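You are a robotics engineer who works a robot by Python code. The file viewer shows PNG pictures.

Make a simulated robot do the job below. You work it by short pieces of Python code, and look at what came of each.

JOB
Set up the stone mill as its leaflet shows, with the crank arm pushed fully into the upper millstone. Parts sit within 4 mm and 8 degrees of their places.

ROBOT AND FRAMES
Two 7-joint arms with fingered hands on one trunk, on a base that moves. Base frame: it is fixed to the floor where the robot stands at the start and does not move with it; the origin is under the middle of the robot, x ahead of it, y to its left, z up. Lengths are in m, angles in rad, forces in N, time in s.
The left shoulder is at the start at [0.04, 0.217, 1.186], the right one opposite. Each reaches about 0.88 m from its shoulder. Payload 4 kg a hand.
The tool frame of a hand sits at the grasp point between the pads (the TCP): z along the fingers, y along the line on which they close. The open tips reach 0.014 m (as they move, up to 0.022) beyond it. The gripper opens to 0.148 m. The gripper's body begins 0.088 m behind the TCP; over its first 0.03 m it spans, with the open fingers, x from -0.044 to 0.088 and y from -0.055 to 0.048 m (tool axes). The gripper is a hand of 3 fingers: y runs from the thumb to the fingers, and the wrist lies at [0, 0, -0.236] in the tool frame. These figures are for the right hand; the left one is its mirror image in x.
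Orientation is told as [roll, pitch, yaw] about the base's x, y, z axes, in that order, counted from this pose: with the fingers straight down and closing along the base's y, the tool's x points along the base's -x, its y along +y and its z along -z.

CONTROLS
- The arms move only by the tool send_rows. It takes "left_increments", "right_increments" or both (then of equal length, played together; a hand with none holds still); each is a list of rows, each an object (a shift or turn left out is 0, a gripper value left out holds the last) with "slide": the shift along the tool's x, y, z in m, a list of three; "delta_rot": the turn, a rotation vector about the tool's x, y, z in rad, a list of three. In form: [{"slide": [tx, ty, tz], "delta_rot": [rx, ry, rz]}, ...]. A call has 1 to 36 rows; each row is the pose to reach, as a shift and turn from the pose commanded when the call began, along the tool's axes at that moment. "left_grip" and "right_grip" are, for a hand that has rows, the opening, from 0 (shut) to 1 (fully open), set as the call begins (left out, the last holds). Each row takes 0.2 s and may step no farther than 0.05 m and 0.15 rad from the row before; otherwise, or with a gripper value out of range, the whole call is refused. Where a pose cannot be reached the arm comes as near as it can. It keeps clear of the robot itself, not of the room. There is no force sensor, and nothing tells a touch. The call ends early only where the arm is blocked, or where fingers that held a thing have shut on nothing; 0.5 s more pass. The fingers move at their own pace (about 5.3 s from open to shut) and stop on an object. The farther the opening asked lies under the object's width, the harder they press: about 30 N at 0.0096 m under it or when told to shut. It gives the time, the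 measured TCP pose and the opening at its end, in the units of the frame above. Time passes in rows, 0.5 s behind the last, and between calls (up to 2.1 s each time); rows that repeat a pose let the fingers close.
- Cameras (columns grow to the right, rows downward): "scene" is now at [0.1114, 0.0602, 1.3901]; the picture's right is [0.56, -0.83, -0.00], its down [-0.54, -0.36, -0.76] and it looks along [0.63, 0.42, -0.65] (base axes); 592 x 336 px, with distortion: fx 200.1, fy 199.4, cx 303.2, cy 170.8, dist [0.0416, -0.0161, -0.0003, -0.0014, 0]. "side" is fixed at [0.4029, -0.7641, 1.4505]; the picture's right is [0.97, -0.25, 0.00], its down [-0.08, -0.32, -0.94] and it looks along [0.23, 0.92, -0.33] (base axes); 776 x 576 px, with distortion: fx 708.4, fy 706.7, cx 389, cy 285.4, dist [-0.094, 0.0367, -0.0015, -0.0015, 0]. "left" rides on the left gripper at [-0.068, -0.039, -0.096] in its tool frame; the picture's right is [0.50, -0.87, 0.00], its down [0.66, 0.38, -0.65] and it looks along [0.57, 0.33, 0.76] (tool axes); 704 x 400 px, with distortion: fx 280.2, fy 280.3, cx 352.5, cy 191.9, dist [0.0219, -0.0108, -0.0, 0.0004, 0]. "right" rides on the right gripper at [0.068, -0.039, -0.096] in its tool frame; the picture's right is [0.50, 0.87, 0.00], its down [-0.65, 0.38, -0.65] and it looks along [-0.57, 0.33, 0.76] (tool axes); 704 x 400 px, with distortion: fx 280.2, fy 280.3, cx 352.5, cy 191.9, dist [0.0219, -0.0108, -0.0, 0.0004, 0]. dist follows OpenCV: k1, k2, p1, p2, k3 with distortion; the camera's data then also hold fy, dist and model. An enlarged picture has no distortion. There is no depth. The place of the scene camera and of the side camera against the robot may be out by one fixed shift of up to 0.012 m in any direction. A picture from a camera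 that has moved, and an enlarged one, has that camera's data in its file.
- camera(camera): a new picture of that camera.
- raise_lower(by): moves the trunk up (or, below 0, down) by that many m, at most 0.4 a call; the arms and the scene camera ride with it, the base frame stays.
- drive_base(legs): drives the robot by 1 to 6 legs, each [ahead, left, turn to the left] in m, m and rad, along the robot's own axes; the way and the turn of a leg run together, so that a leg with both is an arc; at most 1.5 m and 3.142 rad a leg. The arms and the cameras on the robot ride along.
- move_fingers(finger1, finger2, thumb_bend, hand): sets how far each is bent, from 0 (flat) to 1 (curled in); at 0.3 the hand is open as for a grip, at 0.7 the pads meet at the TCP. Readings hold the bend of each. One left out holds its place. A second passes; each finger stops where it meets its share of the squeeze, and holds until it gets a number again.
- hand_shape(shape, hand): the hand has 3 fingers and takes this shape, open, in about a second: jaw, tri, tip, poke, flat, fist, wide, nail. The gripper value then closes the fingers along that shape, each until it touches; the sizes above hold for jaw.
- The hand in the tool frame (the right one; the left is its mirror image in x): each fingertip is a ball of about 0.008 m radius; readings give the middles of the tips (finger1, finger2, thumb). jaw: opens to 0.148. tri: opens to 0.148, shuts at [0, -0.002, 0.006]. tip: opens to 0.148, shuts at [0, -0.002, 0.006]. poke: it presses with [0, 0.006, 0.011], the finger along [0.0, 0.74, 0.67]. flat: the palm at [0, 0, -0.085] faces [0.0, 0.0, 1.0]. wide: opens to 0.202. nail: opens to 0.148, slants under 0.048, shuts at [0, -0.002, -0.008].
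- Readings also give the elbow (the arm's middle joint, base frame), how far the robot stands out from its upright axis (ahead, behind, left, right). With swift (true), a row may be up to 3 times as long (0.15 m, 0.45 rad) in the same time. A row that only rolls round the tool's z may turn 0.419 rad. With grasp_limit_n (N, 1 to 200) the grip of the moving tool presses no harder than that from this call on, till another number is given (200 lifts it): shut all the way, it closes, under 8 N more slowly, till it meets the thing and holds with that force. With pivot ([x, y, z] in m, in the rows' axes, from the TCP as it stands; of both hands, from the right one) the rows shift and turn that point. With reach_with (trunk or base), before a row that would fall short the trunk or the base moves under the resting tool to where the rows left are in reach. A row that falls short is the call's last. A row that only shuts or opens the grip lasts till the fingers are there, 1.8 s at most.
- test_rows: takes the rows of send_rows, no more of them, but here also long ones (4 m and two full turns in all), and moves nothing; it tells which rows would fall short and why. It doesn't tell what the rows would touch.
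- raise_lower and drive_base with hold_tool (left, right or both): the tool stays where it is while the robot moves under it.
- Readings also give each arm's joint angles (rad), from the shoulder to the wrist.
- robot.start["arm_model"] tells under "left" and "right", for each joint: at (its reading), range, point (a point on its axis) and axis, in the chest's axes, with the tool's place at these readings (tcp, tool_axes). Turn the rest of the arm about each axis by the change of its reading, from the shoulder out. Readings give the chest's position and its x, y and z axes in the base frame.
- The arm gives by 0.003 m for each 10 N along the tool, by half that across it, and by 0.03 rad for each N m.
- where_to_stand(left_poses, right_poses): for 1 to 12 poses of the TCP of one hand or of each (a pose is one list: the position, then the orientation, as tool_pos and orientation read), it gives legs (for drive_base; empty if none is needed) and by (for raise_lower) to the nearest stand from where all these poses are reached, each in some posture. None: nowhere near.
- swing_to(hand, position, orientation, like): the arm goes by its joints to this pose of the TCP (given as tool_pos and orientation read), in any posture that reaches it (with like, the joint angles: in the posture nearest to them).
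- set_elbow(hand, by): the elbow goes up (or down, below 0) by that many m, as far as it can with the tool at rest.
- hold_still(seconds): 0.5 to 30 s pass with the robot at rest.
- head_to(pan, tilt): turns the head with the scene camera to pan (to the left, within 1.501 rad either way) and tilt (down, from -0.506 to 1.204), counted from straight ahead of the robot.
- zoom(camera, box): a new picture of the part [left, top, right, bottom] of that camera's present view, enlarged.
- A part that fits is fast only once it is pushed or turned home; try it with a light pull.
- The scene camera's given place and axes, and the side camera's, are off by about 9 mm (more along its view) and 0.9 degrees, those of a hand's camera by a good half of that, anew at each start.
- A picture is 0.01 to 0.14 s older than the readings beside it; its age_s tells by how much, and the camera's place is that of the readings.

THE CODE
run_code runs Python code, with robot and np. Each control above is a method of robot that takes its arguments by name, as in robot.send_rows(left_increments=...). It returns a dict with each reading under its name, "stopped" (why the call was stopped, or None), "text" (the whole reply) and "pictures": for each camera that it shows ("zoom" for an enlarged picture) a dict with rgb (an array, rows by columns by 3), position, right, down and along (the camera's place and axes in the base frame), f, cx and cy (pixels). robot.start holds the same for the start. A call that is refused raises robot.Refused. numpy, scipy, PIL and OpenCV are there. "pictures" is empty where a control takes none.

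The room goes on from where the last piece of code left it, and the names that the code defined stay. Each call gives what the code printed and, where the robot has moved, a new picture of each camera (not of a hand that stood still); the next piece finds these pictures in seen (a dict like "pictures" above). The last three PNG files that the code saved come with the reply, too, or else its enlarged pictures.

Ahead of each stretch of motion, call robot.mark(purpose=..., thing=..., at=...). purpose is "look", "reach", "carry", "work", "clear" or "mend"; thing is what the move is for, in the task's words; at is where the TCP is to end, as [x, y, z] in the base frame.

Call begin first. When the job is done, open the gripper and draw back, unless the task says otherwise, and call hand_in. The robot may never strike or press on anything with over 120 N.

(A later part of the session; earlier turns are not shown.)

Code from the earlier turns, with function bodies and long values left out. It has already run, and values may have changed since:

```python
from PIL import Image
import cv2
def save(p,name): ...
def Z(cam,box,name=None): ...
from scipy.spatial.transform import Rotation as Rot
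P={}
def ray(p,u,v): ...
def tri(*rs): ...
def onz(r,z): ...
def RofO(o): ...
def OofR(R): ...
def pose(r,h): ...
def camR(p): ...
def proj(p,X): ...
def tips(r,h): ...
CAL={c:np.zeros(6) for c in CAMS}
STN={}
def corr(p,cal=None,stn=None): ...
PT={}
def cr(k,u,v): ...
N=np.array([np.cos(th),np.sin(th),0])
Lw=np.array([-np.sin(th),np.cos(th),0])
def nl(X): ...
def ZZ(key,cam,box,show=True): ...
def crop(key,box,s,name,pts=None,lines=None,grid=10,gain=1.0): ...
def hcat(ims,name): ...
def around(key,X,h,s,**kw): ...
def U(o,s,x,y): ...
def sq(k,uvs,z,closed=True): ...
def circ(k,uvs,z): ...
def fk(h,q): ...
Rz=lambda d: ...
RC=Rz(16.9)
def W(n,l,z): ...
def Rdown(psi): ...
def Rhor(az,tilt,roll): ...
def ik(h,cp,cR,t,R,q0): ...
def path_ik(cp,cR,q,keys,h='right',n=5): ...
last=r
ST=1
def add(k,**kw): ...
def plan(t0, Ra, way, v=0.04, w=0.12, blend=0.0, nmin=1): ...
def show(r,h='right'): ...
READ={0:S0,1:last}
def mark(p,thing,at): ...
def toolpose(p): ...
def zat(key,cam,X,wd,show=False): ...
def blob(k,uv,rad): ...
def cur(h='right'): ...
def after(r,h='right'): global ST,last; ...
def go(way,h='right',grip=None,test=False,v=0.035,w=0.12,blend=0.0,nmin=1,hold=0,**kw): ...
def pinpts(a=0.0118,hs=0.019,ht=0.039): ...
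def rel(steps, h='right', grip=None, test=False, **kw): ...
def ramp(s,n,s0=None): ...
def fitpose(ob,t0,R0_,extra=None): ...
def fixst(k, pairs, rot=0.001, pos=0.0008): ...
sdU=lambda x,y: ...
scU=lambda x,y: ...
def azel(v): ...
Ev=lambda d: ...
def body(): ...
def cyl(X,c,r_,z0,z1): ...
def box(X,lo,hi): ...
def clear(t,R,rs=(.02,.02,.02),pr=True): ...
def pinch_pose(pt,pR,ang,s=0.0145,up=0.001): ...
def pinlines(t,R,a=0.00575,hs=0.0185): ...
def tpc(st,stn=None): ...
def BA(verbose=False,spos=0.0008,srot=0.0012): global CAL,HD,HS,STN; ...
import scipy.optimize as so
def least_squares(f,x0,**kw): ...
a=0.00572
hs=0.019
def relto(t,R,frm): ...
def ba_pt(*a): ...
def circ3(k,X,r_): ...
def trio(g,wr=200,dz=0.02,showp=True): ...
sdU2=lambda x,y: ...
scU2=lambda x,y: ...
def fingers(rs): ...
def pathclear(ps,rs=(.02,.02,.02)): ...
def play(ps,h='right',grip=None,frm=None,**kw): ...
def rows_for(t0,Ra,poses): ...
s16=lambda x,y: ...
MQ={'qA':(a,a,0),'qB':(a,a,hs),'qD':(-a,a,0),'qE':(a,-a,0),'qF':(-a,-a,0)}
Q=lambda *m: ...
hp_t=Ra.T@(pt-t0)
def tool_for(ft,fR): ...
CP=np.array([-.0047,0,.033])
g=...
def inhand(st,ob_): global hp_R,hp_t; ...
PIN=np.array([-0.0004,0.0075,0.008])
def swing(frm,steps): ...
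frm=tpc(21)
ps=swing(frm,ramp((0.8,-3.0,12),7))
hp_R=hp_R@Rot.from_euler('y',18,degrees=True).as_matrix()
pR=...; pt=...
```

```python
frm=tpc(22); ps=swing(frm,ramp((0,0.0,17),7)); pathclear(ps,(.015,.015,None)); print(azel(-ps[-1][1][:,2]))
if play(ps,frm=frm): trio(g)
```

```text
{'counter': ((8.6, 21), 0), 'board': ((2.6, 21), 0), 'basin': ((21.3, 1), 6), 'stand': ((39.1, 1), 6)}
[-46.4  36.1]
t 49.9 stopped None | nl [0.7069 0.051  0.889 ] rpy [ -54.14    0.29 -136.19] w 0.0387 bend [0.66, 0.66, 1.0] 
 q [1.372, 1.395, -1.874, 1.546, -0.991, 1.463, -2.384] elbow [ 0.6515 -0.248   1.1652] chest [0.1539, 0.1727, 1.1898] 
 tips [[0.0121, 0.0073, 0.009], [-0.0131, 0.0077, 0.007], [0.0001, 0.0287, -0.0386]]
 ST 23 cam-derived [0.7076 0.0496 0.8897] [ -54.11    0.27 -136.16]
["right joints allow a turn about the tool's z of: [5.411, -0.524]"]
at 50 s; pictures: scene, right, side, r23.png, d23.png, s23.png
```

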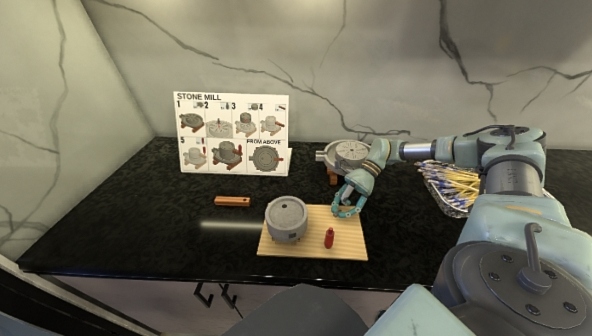

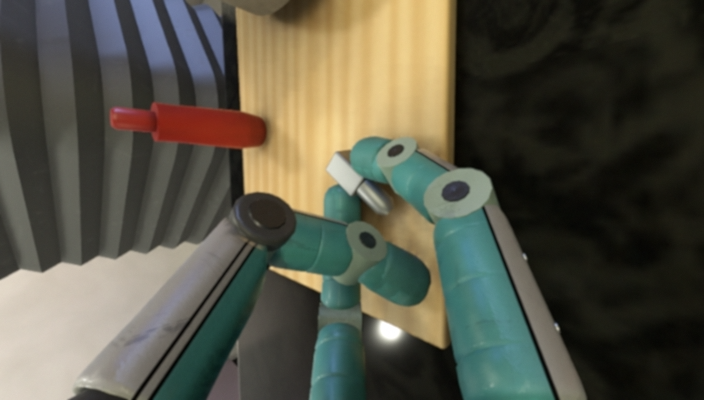

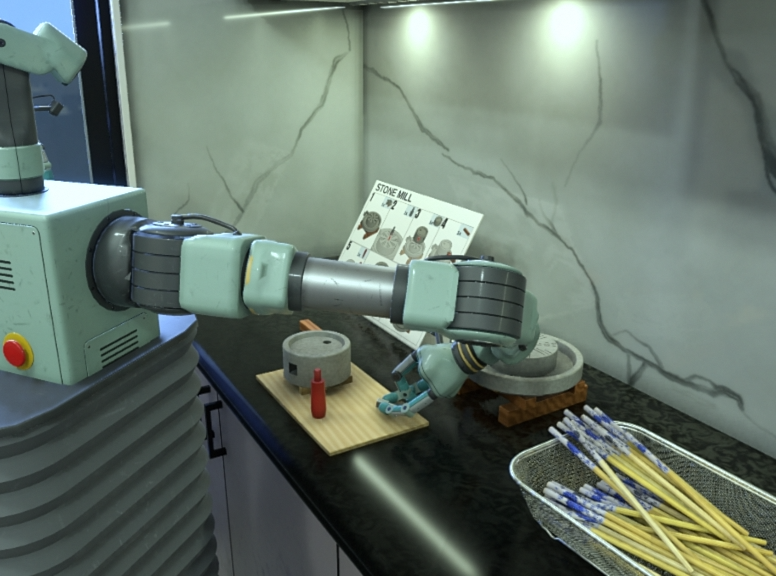

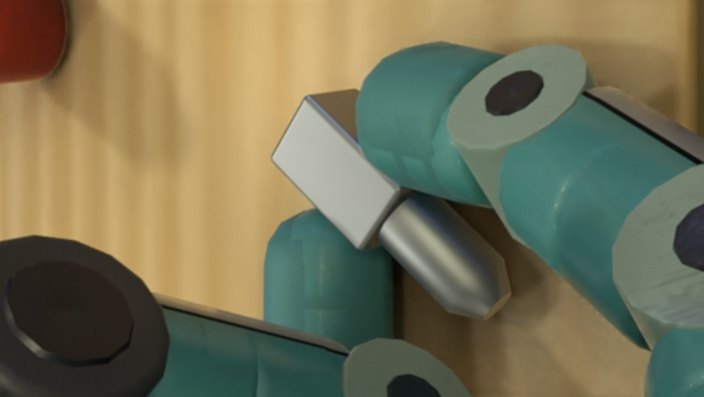

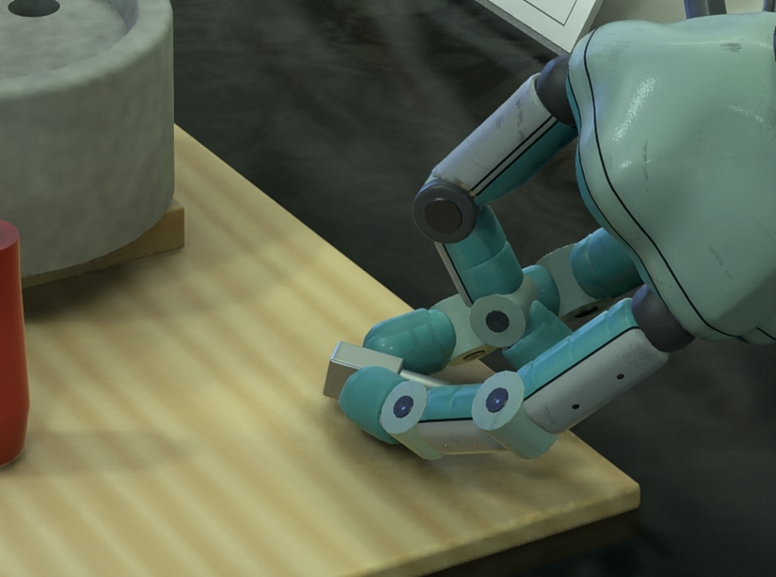

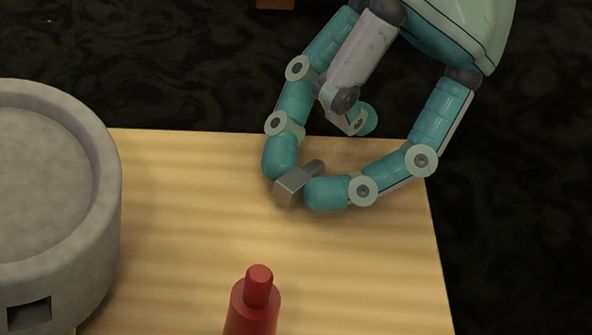

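```python
hp_R=hp_R@Rot.from_euler('y',17,degrees=True).as_matrix()
pt,pR=inhand(23,{'r23':dict(qA=(270,159),qE=(307,94),qF=(358,88),qB=(360,251),qC=(403,188),top=(497,305)),'d23':dict(qE=(338,341),qA=(330,361),qD=(323,395),qC=(403,358))})
H=PT['hole'].copy(); iR=Rhor(0.2,-90,0); tI,RI=tool_for(H+[0,0,.007],iR); print(azel(-RI[:,2]))
def slerp(A,B,s): return Rot.from_rotvec(s*Rot.from_matrix(B@A.T).as_rotvec()).as_matrix()@A
frm=tpc(23); t0,Ra=frm
ps=plan(t0,Ra,[(t0+[0,0,.02],Ra),(W(.75,.03,1.0),slerp(Ra,RI,.45)),(tI+[0,0,.025],RI),(tI,RI)],v=.02,w=.1,blend=1.0); print(len(ps)); pathclear(ps,(.015,.015,None))
print(robot.test_rows(right_increments=rows_for(t0,Ra,ps))['text'])
cp=np.array(last['chest position']);cR=np.array(last['chest axes']).T
path_ik(cp,cR,np.array(last['right_joint angles']),[(str(i),*ps[i]) for i in list(range(3,len(ps),4))+[-1]],n=3);
```

```text
res [ 0.6 -0.7 -0.6 -0.5 -0.4  0.4 -0.6 -0.5 -1.8 -1.3  5.6  5.  -2.2 -0.4 -2.3 -1.3 -2.2  0.4 -1.4 -0.9]
pin [0.6938 0.0613 0.8781] axis [-41.6  -9.6] side [-131.6    0.3] angle to tool 45.7 tip contact [0.7175 0.0402 0.868 ] tool [0.7076 0.0496 0.8897]
 tip in pin frame [  3.2357 -12.7503  15.754 ]
 tip in pin frame [ 3.7813 12.5248 15.4857]
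[-174.1   44.3]
22
{'counter': ((16.7, 21), 0), 'board': ((10.7, 21), 0), 'basin': ((21.0, 1), 0), 'lower': ((12.5, 20), 21)}
every row is in reach
right fingertips at the last pose, as now bent (base frame): [[0.894, 0.271, 0.982], [0.901, 0.247, 0.982], [0.88, 0.25, 1.029]]
3          [ 1.38  1.46 -1.61  1.69 -1.31  1.53 -2.19] 0.0 0.0 [ 0.64 -0.27  1.17]
7          [ 1.4   1.49 -1.37  1.9  -1.72  1.67 -2.08] 0.0 0.0 [ 0.63 -0.28  1.19]
11         [ 1.39  1.48 -1.23  2.01 -2.09  1.79 -2.14] 0.0 0.0 [ 0.63 -0.27  1.19]
15         [ 1.3   1.47 -1.19  2.04 -2.43  1.71 -2.24] 0.0 0.0 [ 0.63 -0.27  1.18]
19         [ 1.14  1.49 -1.17  2.04 -2.76  1.47 -2.21] 0.0 0.0 [ 0.63 -0.28  1.18]
-1         [ 1.02  1.48 -1.13  2.02 -2.82  1.4  -2.15] 0.0 0.0 [ 0.63 -0.28  1.17]
at 50 s; pictures: scene, side
```

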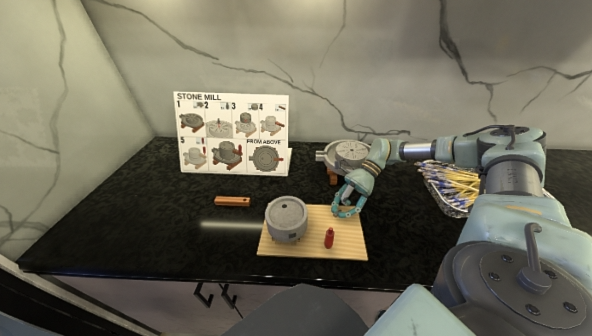

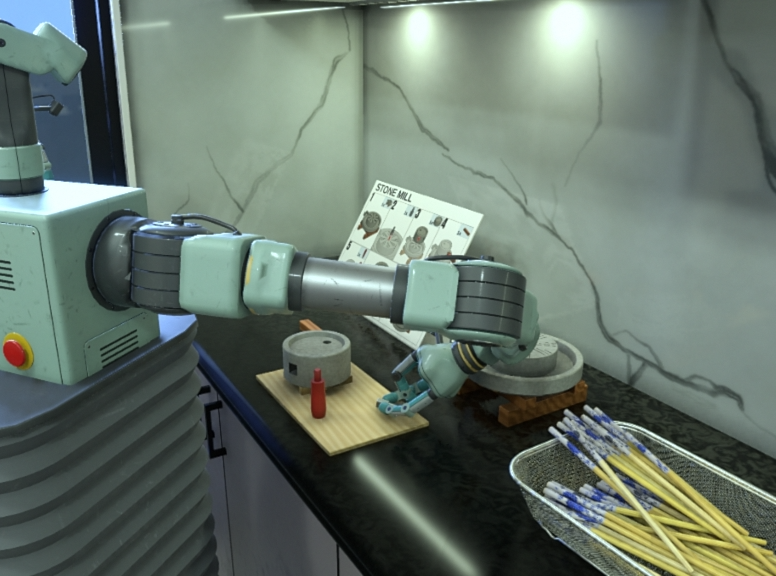

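```python
mark('carry','pivot pin',tI-[0,0,.012])
if play(ps,frm=frm): g=H+[0,0,.012]; trio(g,dz=0)
```

```text
t 54.8 stopped None | nl [ 0.9223 -0.0118  0.9817] rpy [ 45.72   4.35 -88.23] w 0.0385 bend [0.66, 0.66, 1.0] 
 q [1.567, 1.506, -1.717, 2.042, -2.803, 1.349, -2.084] elbow [ 0.6264 -0.2773  1.1879] chest [0.1538, 0.1727, 1.1898] 
 tips [[0.0123, 0.0054, 0.0095], [-0.0131, 0.0077, 0.007], [0.0001, 0.0287, -0.0386]]
 ST 24 cam-derived [ 0.9242 -0.0125  0.9811] [ 45.68   4.27 -88.23]
["right joints allow a turn about the tool's z of: [5.061, -0.873]"]
at 55 s; pictures: scene, right, side, r24.png, d24.png, s24.png
```

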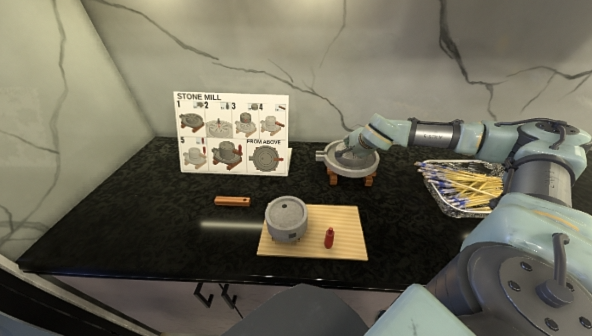

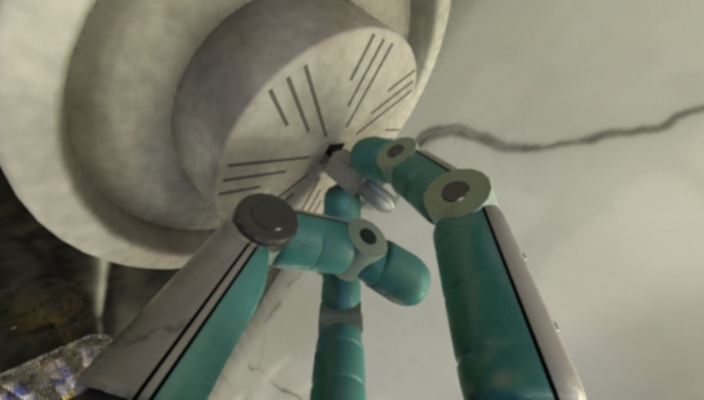

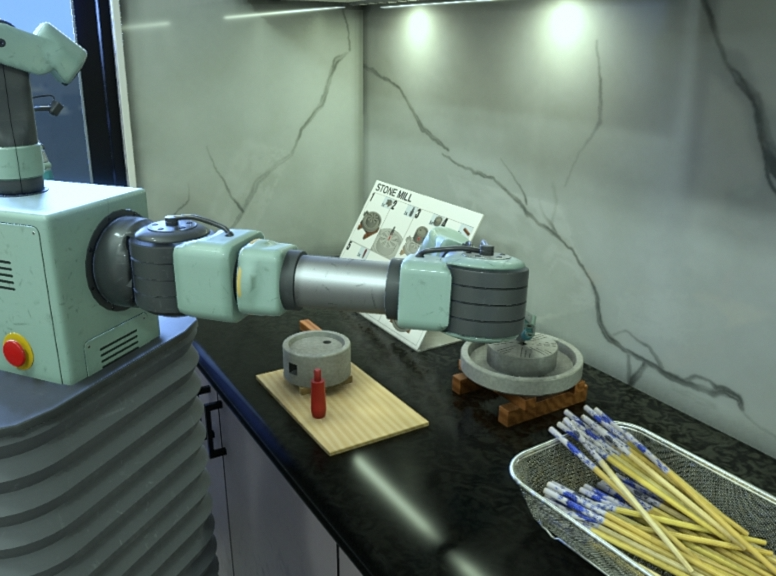

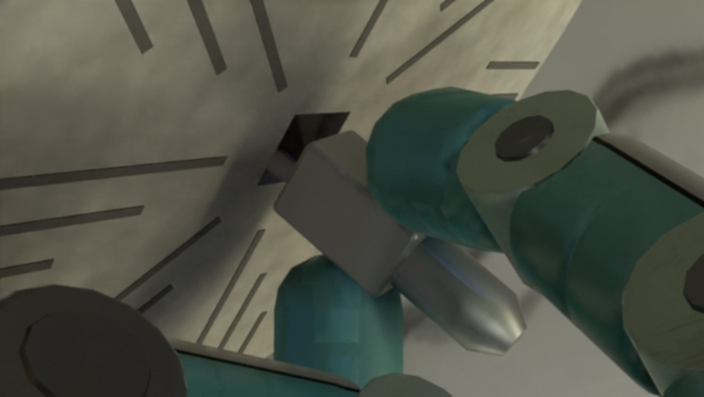

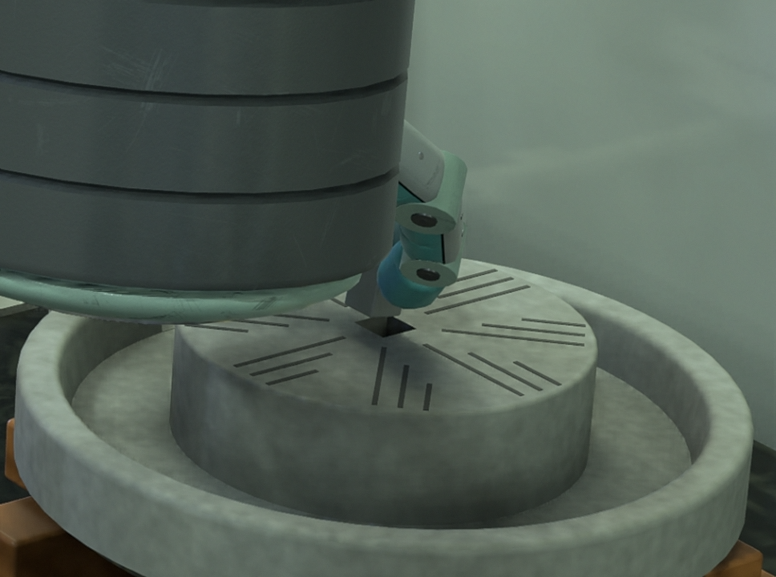

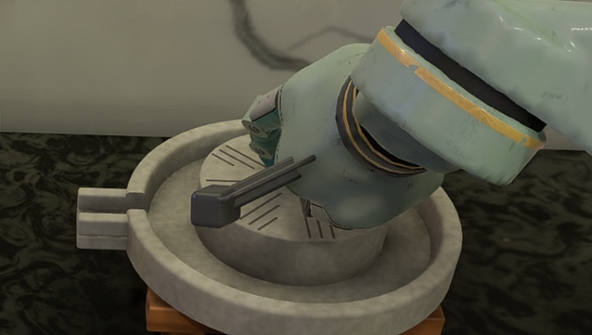

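```python
def rect(k,C,half=.05,res=.0002,gain=1.0):
    n=int(2*half/res); aa=(np.arange(n)+.5)*res-half
    Nn,Ll=np.meshgrid(-aa,-aa,indexing='ij'); X=C+Nn[...,None]*N+Ll[...,None]*Lw
    uv=proj(corr(P[k]),X.reshape(-1,3)).reshape(n,n,2).astype(np.float32)
    return cv2.remap(P[k]['rgb'],uv[...,0],uv[...,1],cv2.INTER_LINEAR)
zat('r24w','right',H,330,0)
hcat([Image.fromarray(rect(k,H)) for k in('d6','r2d','r24w')],'a.png')
hcat([crop('r24',(240,90,540,370),3,None,grid=20,gain=1.5),crop('d24',(335,260,425,345),9,None,gain=1.6)],'b.png')
```

```text
at 55 s; pictures: a.png, b.png
```

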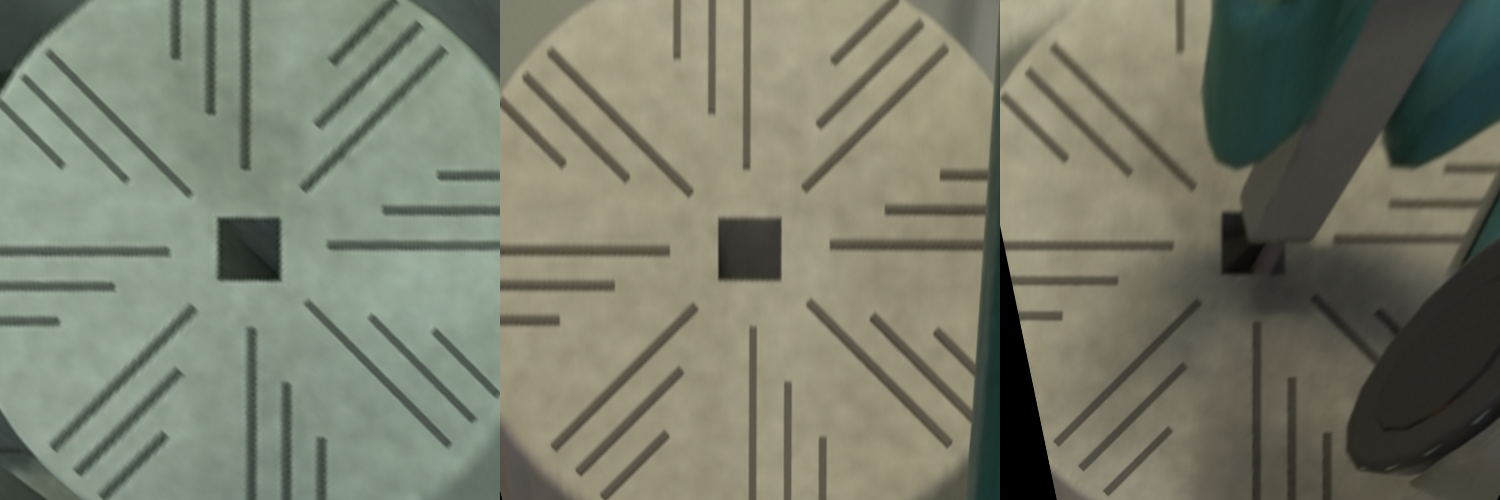

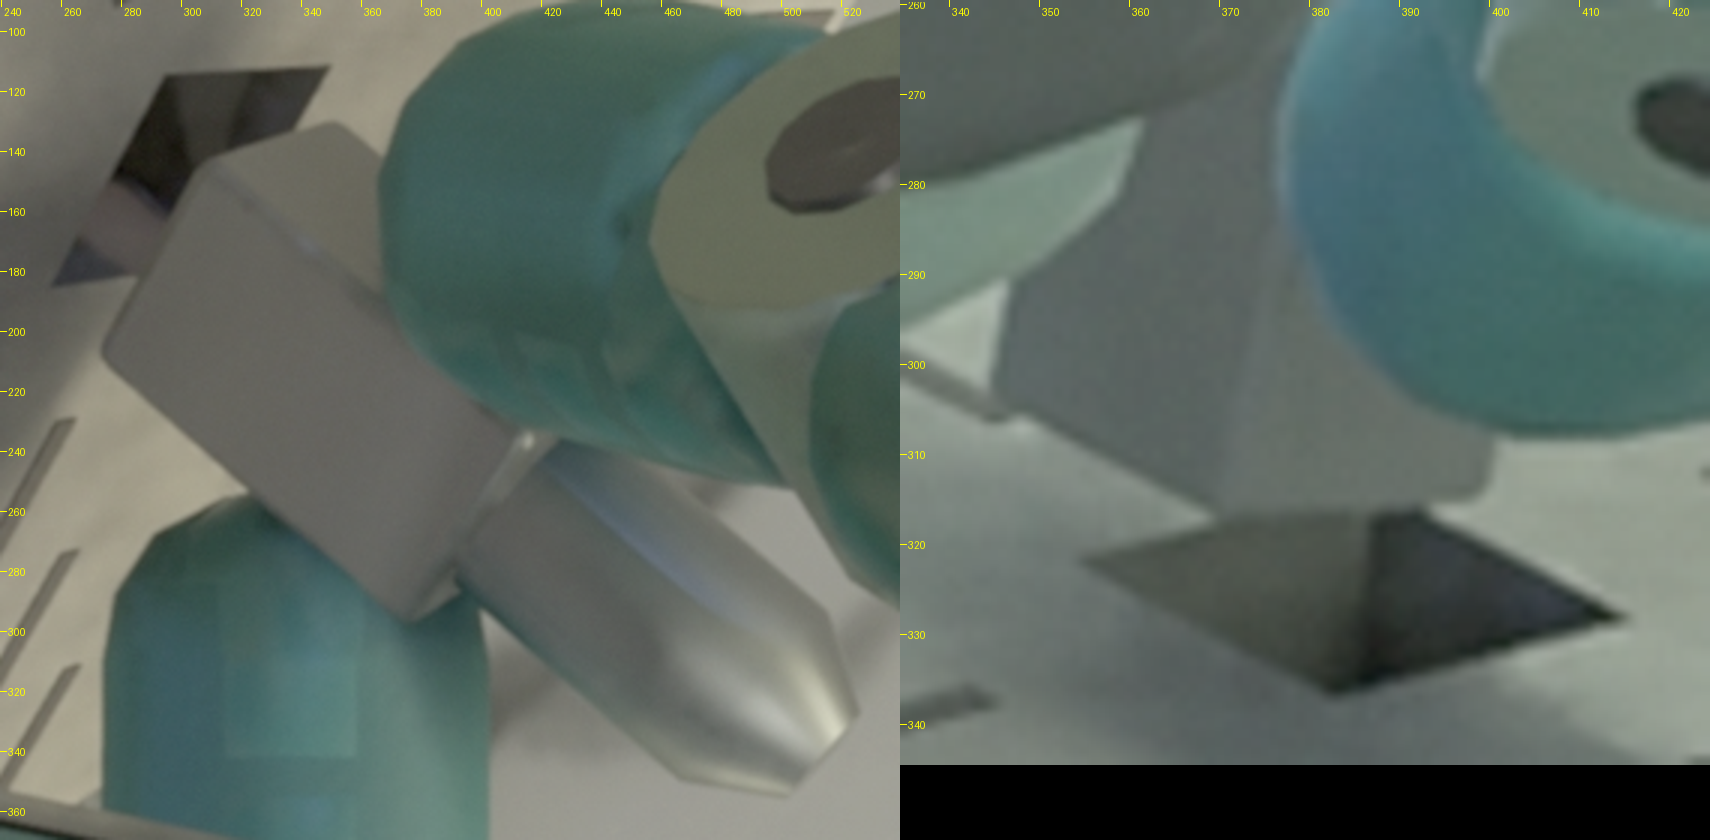

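```python
from scipy.ndimage import map_coordinates
MILL=np.array([0.0,0.0,0.2])  # dn, dl (m) from H, yaw (deg)
def groove_samples():
    o=[]
    for k in range(8):
        u=RC@Ev(45*k+MILL[2]); v=RC@Ev(45*k+90+MILL[2]); c=H+W(MILL[0],MILL[1],0)
        for off,r0,r1 in((.00075,.016,.054),(.0077,.027,.053),(.0147,.038,.051)):
            for r_ in np.arange(r0+.003,r1-.001,.005): o.append((c+u*r_+v*off,v))
    return o
def groove_obs(k,span=.0034):
    c=corr(P[k]); im=P[k]['rgb'].astype(float).mean(2); s=np.linspace(-span,span,69); out=[]
    for X,v in groove_samples():
        uv=proj(c,X+s[:,None]*v)
        if uv.min()<2 or uv[:,0].max()>im.shape[1]-3 or uv[:,1].max()>im.shape[0]-3: continue
        pr=map_coordinates(im,[uv[:,1],uv[:,0]],order=1); b0,b1=pr[:4].mean(),pr[-4:].mean()
        if abs(b0-b1)>.15*max(b0,b1): continue
        d_=1-pr/np.linspace(b0,b1,69); m=d_>.5*d_.max(); wd=m.sum()*(s[1]-s[0])
        if d_.max()<.2 or not .001<wd<.0023 or np.ptp(s[m])>.0024: continue
        w_=np.clip(d_-.3*d_.max(),0,None); out.append((proj(c,X+v*(s@w_/w_.sum()))[0],X,v))
    return out
def fit_mill(k):
    o=groove_obs(k); A=np.array([[v@N,v@Lw,np.cross([0,0,1],X-H)@v*np.pi/180] for uv,X,v in o]); b=np.array([(onz(cr(k,*uv),H[2])-X)@v for uv,X,v in o]); x=np.linalg.lstsq(A,b,rcond=None)[0]; print(k,len(o),'mill shift mm, deg',x*[1000,1000,1],'rms',(A@x-b).std()*1000); return x
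MILL=MILL+fit_mill('d6'); fit_mill('d6'); fit_mill('d24'); H=H+W(MILL[0],MILL[1],0); MILL[:2]=0; print(nl(H),MILL)
def fix_grooves(k,pos=.001,rot=.0015):
    key=(P[k]['cam'],P[k]['st'])
    for it in range(2):
        o=groove_obs(k)
        def f(x):
            c=corr(P[k],CAL,{key:x}); return np.r_[[(onz(ray(c,*uv),H[2])-X)@v/.00012 for uv,X,v in o],x[:3]/pos,x[3:]/rot]
        s=so.least_squares(f,STN.get(key,np.zeros(6)),x_scale=.001,loss='soft_l1'); STN[key]=s.x
    print(key,len(o),'shift',nl(camR(P[k])@s.x[:3])*1000,s.x[3:],'rms',s.fun[:-6].std()*.12)
fix_grooves('r24w')
ru=lambda x,y:U((240,90),3,x,y); du=lambda x,y:U((335,260),9,x-900,y)
MQ['top']=(0,0,.037)
pt,pR=inhand(24,{'r24':dict(qA=ru(98,354),qE=ru(205,160),qF=ru(336,117),qB=ru(410,626),top=ru(826,755)),'d24':dict(qE=du(988,403),qA=du(1215,521),qD=du(1484,501))})
def perr():
    print('bottom vs hole mm',nl(pt-H)*1000,'turn needed',np.degrees(nl(Rot.from_matrix(Rhor(MILL[2],-90,0)@pR.T).as_rotvec())))
    for m in((a,a,0),(a,-a,0),(-a,a,0),(-a,-a,0)): print('  corner',nl(Q(*m)-H)*1000)
perr(); t,R=tpc(24); print('pinch',nl(t+R@PIN-H)*1000)
t3,R3=tpc(23)
for nm,uv,h_ in(('P',(442,213),.0095),('D',(497,321),.0083)):
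    o,d_=cr('d23',*uv); o=R3.T@(o-t3); d_=R3.T@d_; x=o+d_*(-h_-o[0])/d_[0]; x[0]=0; print(nm,x,nl(t+R@x-H)*1000)
```

```text
d6 112 mill shift mm, deg [ 0.2515  0.2615 -0.3977] rms 0.04539352786872841
d6 112 mill shift mm, deg [-0.0001  0.0001 -0.0005] rms 0.04437727188338691
d24 64 mill shift mm, deg [ 0.0007 -0.0124 -0.0183] rms 0.05197603238888868
[ 0.9397 -0.0132  0.9592] [ 0.      0.     -0.1977]
('right', 24) 62 shift [-0.2757  0.2691 -0.6128] [0.0006 0.0004 0.0009] rms 0.03204789603668082
res [-0.9  0.2  0.5 -0.3 -0.4 -0.7 -1.9 -0.6  2.3  1.  -0.3 -1.2  1.3  0.1  0.5  0.6]
pin [ 0.9354 -0.012   0.9645] axis [-4.5 79.8] side [-89.5  -0.9] angle to tool 55.9 tip contact [ 0.9458 -0.0124  0.9961] tool [ 0.924  -0.0121  0.9804]
 tip in pin frame [  3.5094 -12.8695  13.5118]
 tip in pin frame [ 3.4594 12.6853 15.4214]
bottom vs hole mm [-4.3431  1.1868  5.3287] turn needed [ -0.8738 -10.1201  -0.7904]
  corner [-9.9224 -4.5987  6.2432]
  corner [-10.0252   6.8395   6.4237]
  corner [ 1.3389 -4.4658  4.2337]
  corner [1.2362 6.9723 4.4143]
pinch [-4.7444  0.9873 21.0342]
P [ 0.     -0.0267 -0.0392] [-62.3963  -1.0481  29.474 ]
D [ 0.      0.0076 -0.0335] [-34.3371  -1.726   50.0075]
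at 55 s; pictures: none, as the robot has not moved
```

```python
def move_part(frm,ft,fR,n):
    t1,R1=tool_for(ft,fR); t0,Ra=frm; p0=t0+Ra@hp_t; ps=[]
    for s in np.arange(1,n+1)/n:
        R=slerp(Ra,R1,s); ps.append((p0+(ft-p0)*s-R@hp_t,R))
    return ps
frm=tpc(24); ps=move_part(frm,H+W(.0011,0,.0027),Rhor(MILL[2],-93.8,0),3); pathclear(ps,(.015,.015,None)); print(azel(-ps[-1][1][:,2]))
if play(ps,frm=frm):
    trio(g,dz=0,showp=False); zat('r25w','right',H,330,0); fix_grooves('r25w'); t,R=tpc(25); pt,pR=t+R@hp_t,R@hp_R; perr()
    hcat([crop('r25',(240,70,540,350),3,None,grid=20,gain=1.5),crop('d25',(340,260,430,345),9,None,gain=1.6)],'b.png')
```

```text
{'basin': ((20.8, 20), 2), 'lower': ((8.3, 20), 2)}
[-176.4   30.3]
NOT RUN: right hand would fall short: row 2, 3 (row 2: joint 5 at its end (1 is at the shoulder); short by 0.003 m and 0.122 rad; another posture of the arm reaches the last pose; with reach_with the robot looks for a place from which the rows are in reach)
right fingertips at the last pose, as now bent (base frame): [[0.895, 0.271, 0.977], [0.903, 0.247, 0.979], [0.871, 0.248, 1.02]]
at 55 s; pictures: scene, side
```

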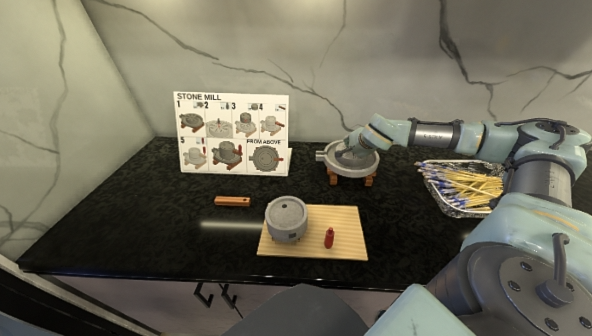

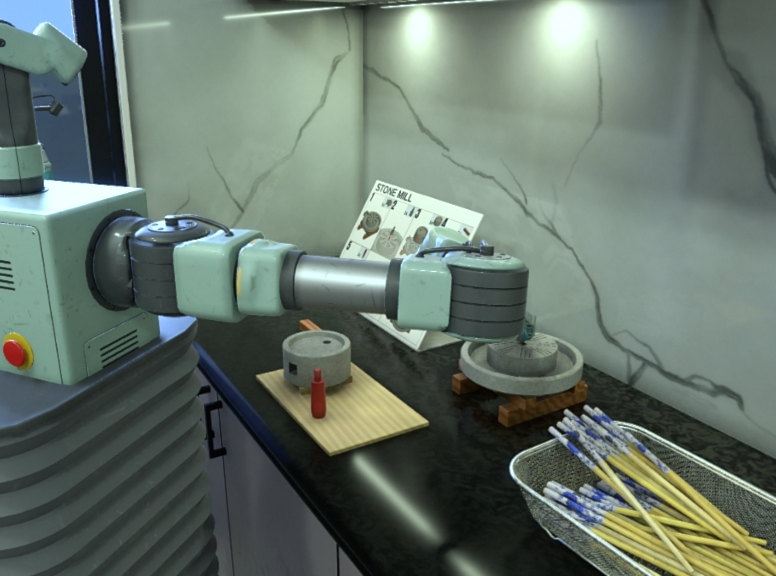

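```python
frm=tpc(24); t0,Ra=frm; Rt=Rot.from_rotvec(W(*np.radians([-0.9,0,-0.75]))).as_matrix()@Ra
pp=[(0,.4,19.6),(3.9,0,17.6),(3.4,0,16.2),(2.0,0,15.3),(0.7,0,14.5),(-0.6,0,13.7)]
ps=[(H+W(*p)/1000-Rt@PIN,Rt) for p in pp]
def look_pin():
    global pt,pR
    k=ST; trio(g,dz=0,showp=False); zat(f'r{k}w','right',H,330,0); fix_grooves(f'r{k}w'); t,R=tpc(k); pt,pR=t+R@hp_t,R@hp_R; print('pinch',nl(t+R@PIN-H)*1000)
    hcat([crop(f'r{k}',(240,70,540,350),3,None,grid=20,gain=1.5),crop(f'd{k}',(345,260,435,345),9,None,gain=1.6)],'b.png')
if play(ps,frm=frm): look_pin()
```

```text
t 56.5 stopped None | nl [ 0.9271 -0.0128  0.9746] rpy [ 45.72   3.55 -89.26] w 0.0384 bend [0.66, 0.66, 1.0] 
 q [1.553, 1.487, -1.723, 2.023, -2.824, 1.361, -2.072] elbow [ 0.6309 -0.2718  1.1867] chest [0.1537, 0.1726, 1.1898] 
 tips [[0.0121, 0.0072, 0.0095], [-0.0131, 0.0077, 0.007], [0.0001, 0.0287, -0.0386]]
 ST 25 cam-derived [ 0.9278 -0.0125  0.9739] [ 45.58   3.44 -89.  ]
["right joints allow a turn about the tool's z of: [5.061, -0.873]"]
('right', 25) 54 shift [0.4308 0.1896 0.223 ] [ 0.0005 -0.0016  0.0021] rms 0.1772548655705674
pinch [-0.6383  0.5776 14.5715]
at 57 s; pictures: scene, right, side, b.png
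```

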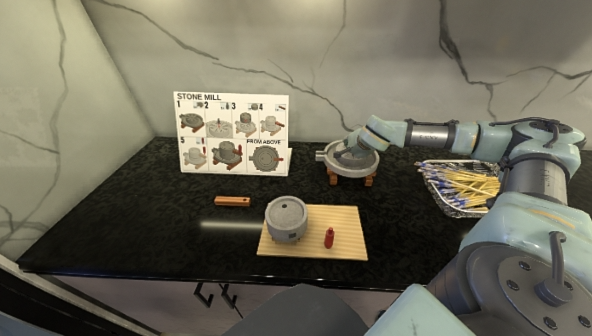

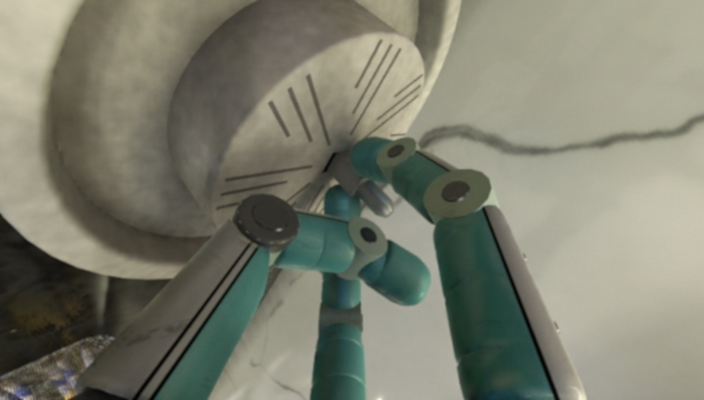

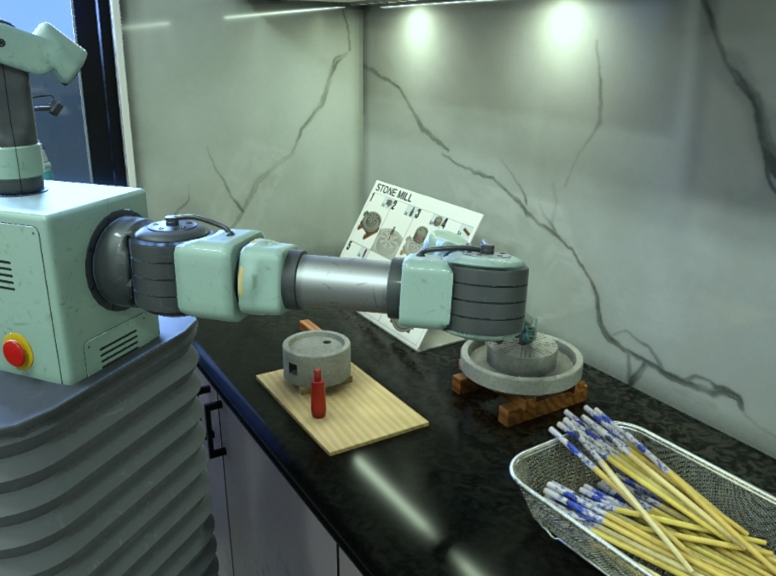

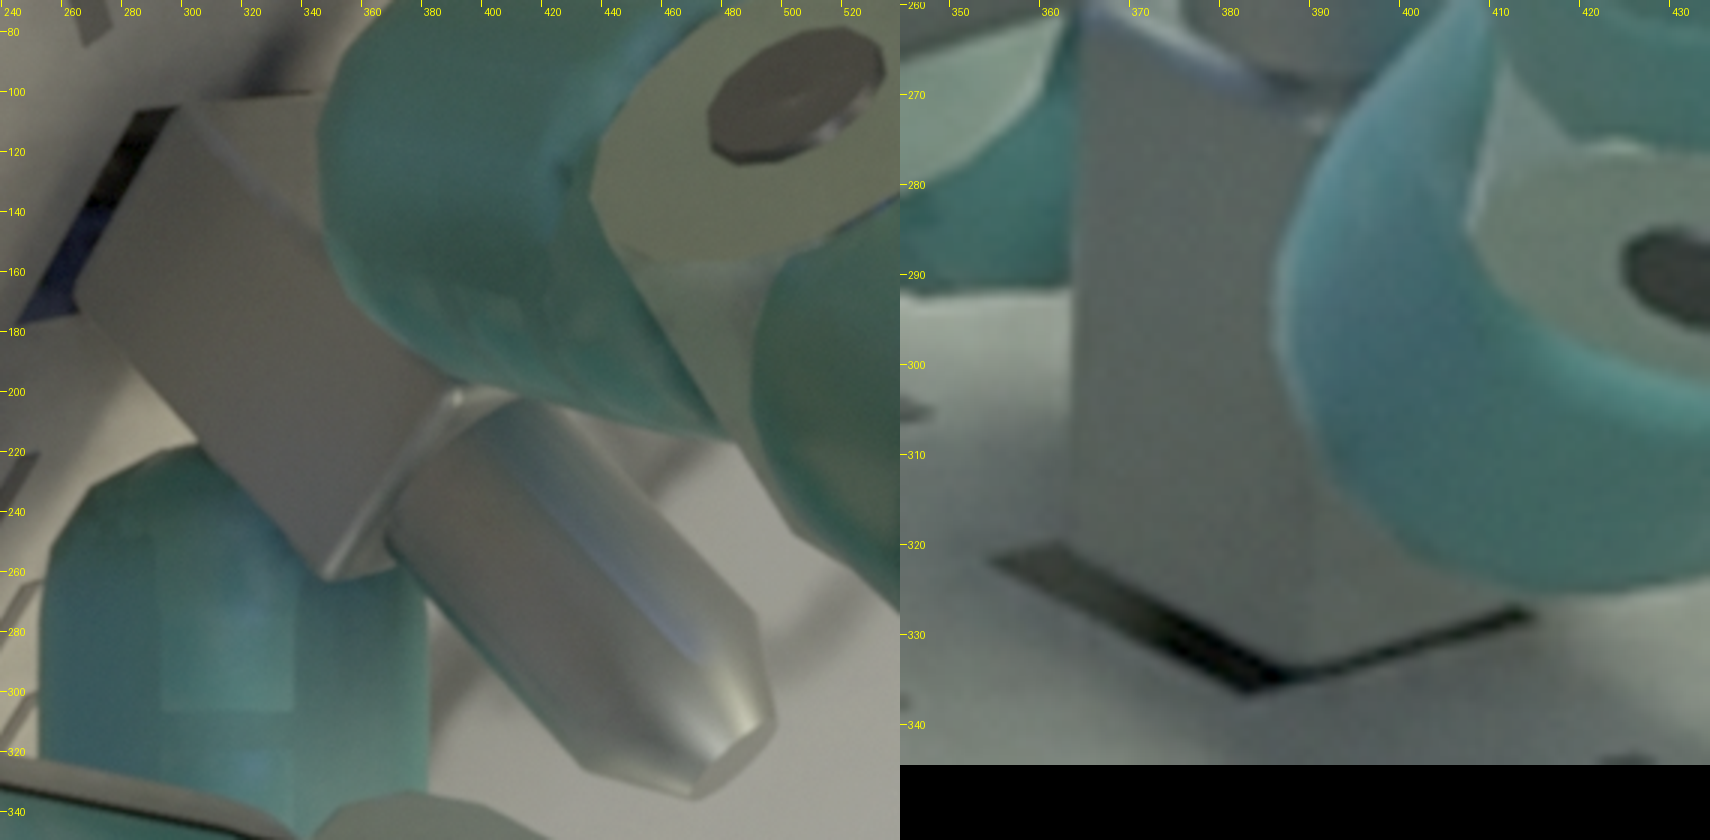

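```python
ru=lambda x,y:U((240,70),3,x,y); du=lambda x,y:U((345,260),9,x-900,y)
pt,pR=inhand(25,{'r25':dict(qA=ru(69,305),qE=ru(177,100),qB=ru(326,585),qC=ru(459,386),top=ru(738,757)),'d25':dict(qE=du(1068,548),qA=du(1305,668),qC=du(1082,8),qB=du(1322,126))})
perr(); print(nl(Q(0,0,0)-H)); 
hcat([crop('r25',(240,70,540,350),3,None,grid=20,gain=1.5,lines=pinlines(pt,pR,a,hs)),crop('d25',(345,260,435,345),9,None,gain=1.6,lines=pinlines(pt,pR,a,hs))],'b.png')
```

```text
res [-0.5 -1.4  0.6  1.  -0.2 -0.6 -1.2  0.2  2.1  1.1  0.6  0.8  0.   0.8  0.   0.4 -0.8  0.2]
pin [ 0.9425 -0.0131  0.959 ] axis [155.6  86.8] side [-91.7   1.2] angle to tool 42.9 tip contact [ 0.9456 -0.0125  0.9922] tool [ 0.9281 -0.0124  0.974 ]
 tip in pin frame [  2.445  -12.6618  14.6101]
 tip in pin frame [ 2.724  12.6653 14.6172]
bottom vs hole mm [ 2.8277  0.0857 -0.1034] turn needed [1.278  2.9232 1.4751]
  corner [-3.0526 -5.4668 -0.2744]
  corner [-2.7123  5.9655 -0.5199]
  corner [ 8.3676 -5.7941  0.3131]
  corner [8.7079 5.6382 0.0676]
[ 0.0028  0.0001 -0.0001]
at 57 s; pictures: b.png
```

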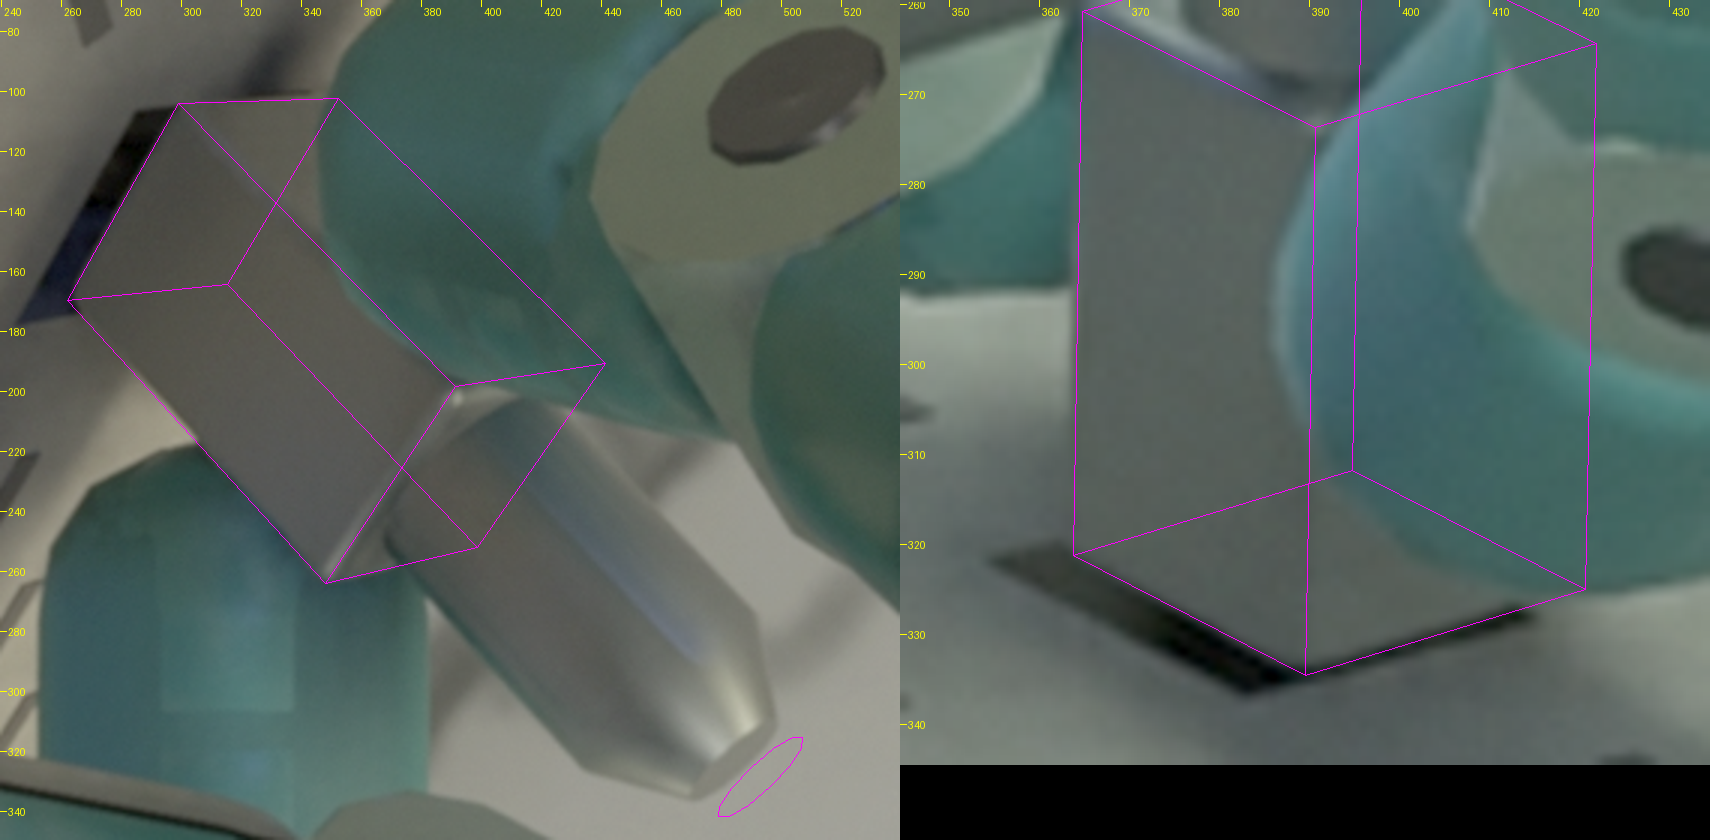

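```python
st_=[(-1.2,0,1.0),(-2.6,0,1.1),(-2.6,0,-0.3),(-2.5,0,-1.8)]
rel(st_,test=True)
rel(st_); look_pin()
```

```text
every row is in reach
right fingertips at the last pose, as now bent (base frame): [[0.896, 0.271, 0.972], [0.903, 0.247, 0.973], [0.882, 0.251, 1.02]]
t 57.9 stopped None | nl [ 0.9246 -0.0143  0.9739] rpy [ 45.66   3.38 -89.09] w 0.0387 bend [0.66, 0.66, 1.0] 
 q [1.548, 1.492, -1.723, 2.032, -2.829, 1.361, -2.066] elbow [ 0.6288 -0.2739  1.1842] chest [0.1539, 0.1727, 1.1898] 
 tips [[0.0121, 0.0072, 0.0095], [-0.0131, 0.0077, 0.007], [0.0001, 0.0287, -0.0386]]
 ST 26 cam-derived [ 0.9266 -0.0125  0.9732] [ 45.65   3.55 -89.09]
["right joints allow a turn about the tool's z of: [5.061, -0.873]"]
('right', 26) 48 shift [-1.1123 -0.8735 -0.9675] [ 0.0008  0.0005 -0.0018] rms 0.47874846794538306
pinch [-3.1777 -0.2603 12.8223]
at 58 s; pictures: scene, side, b.png
```

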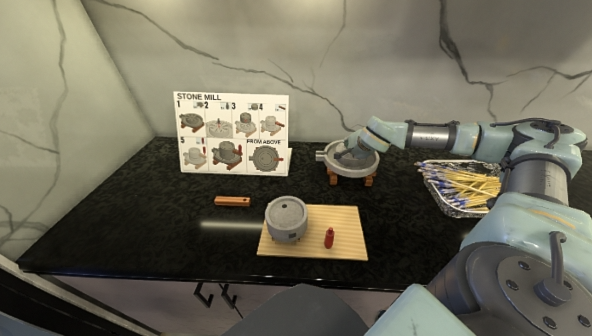

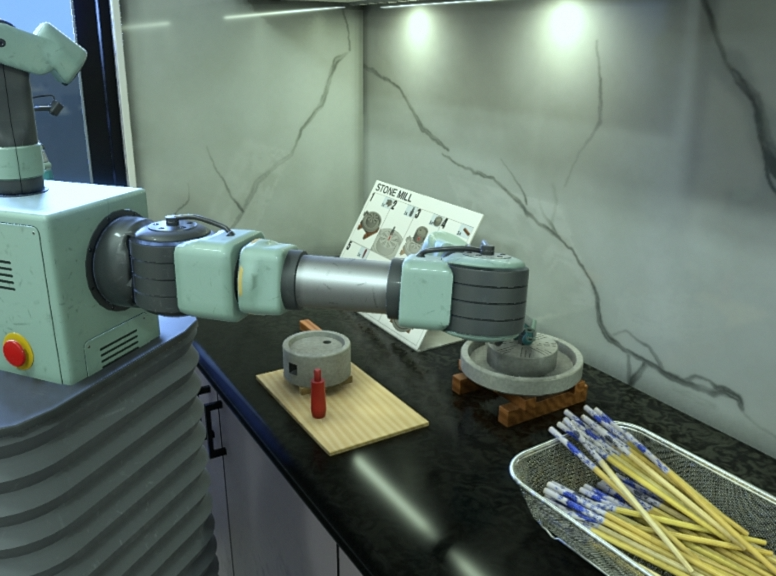

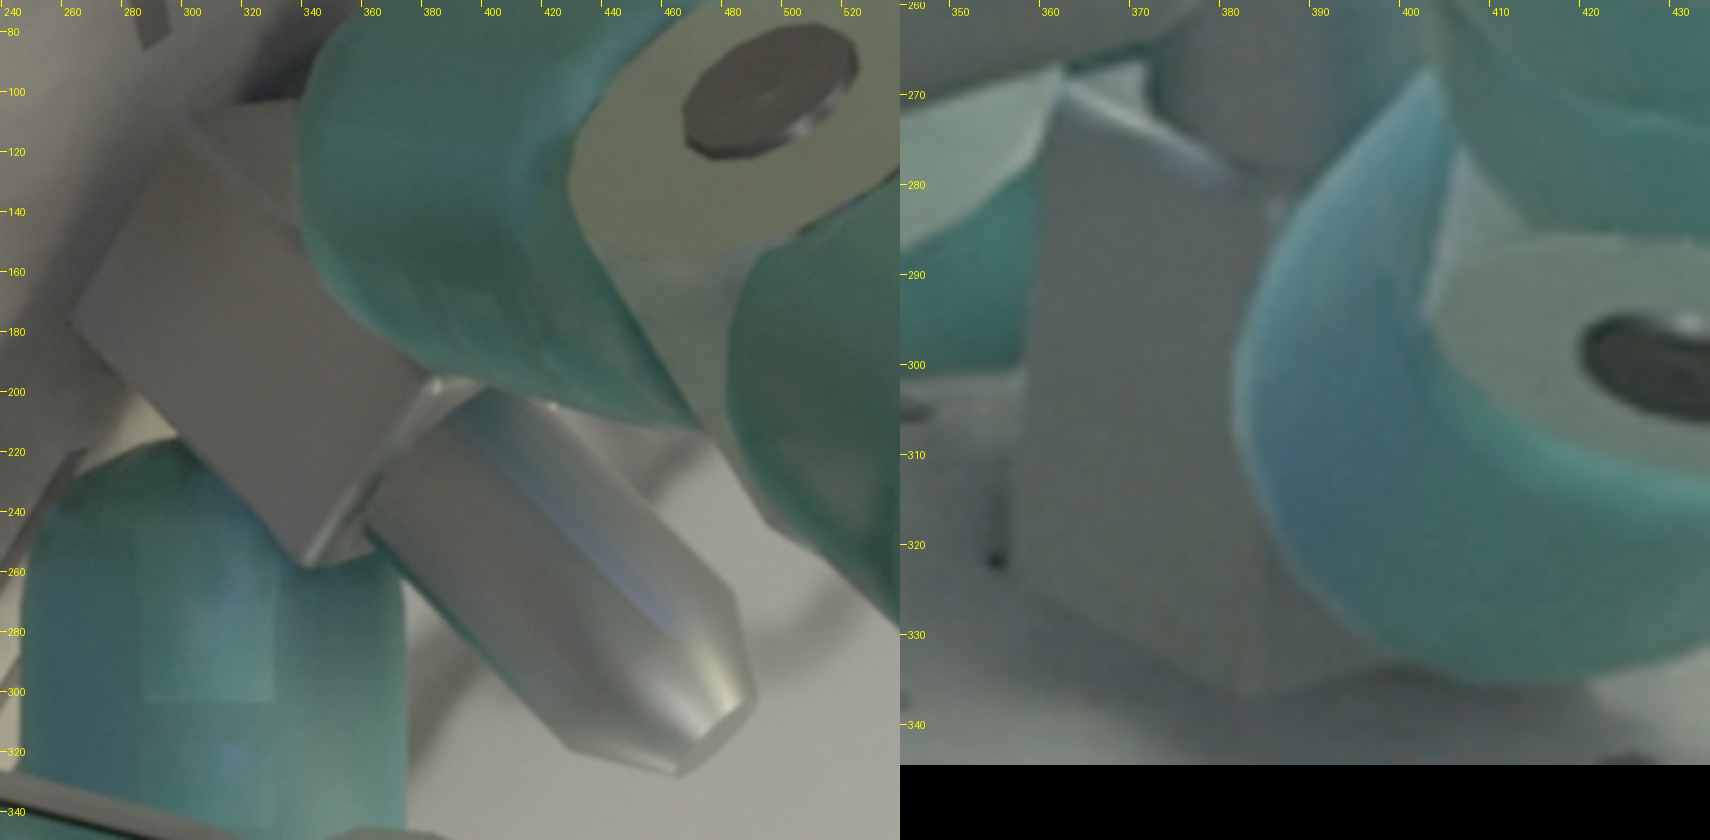

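```python
rel([(0.1,0.2,-1.5),(0.2,0.3,-3.0)]); look_pin(); Image.open('b.png').save('a.png')
```

```text
t 58.7 stopped None | nl [ 0.9248 -0.0119  0.9703] rpy [ 45.66   3.38 -89.09] w 0.0387 bend [0.66, 0.66, 1.0] 
 q [1.541, 1.491, -1.724, 2.028, -2.833, 1.354, -2.058] elbow [ 0.6305 -0.2721  1.1844] chest [0.1538, 0.1727, 1.1898] 
 tips [[0.0121, 0.0072, 0.0095], [-0.0131, 0.0077, 0.007], [0.0001, 0.0287, -0.0386]]
 ST 27 cam-derived [ 0.9254 -0.015   0.9699] [ 45.53   3.45 -89.14]
["right joints allow a turn about the tool's z of: [5.061, -0.873]"]
('right', 27) 47 shift [ 0.5817  1.827  -0.2862] [ 0.0001 -0.0004  0.0006] rms 0.2246122503082336
pinch [-2.8411 -0.2226 10.1894]
at 59 s; pictures: scene, side, b.png, a.png
```

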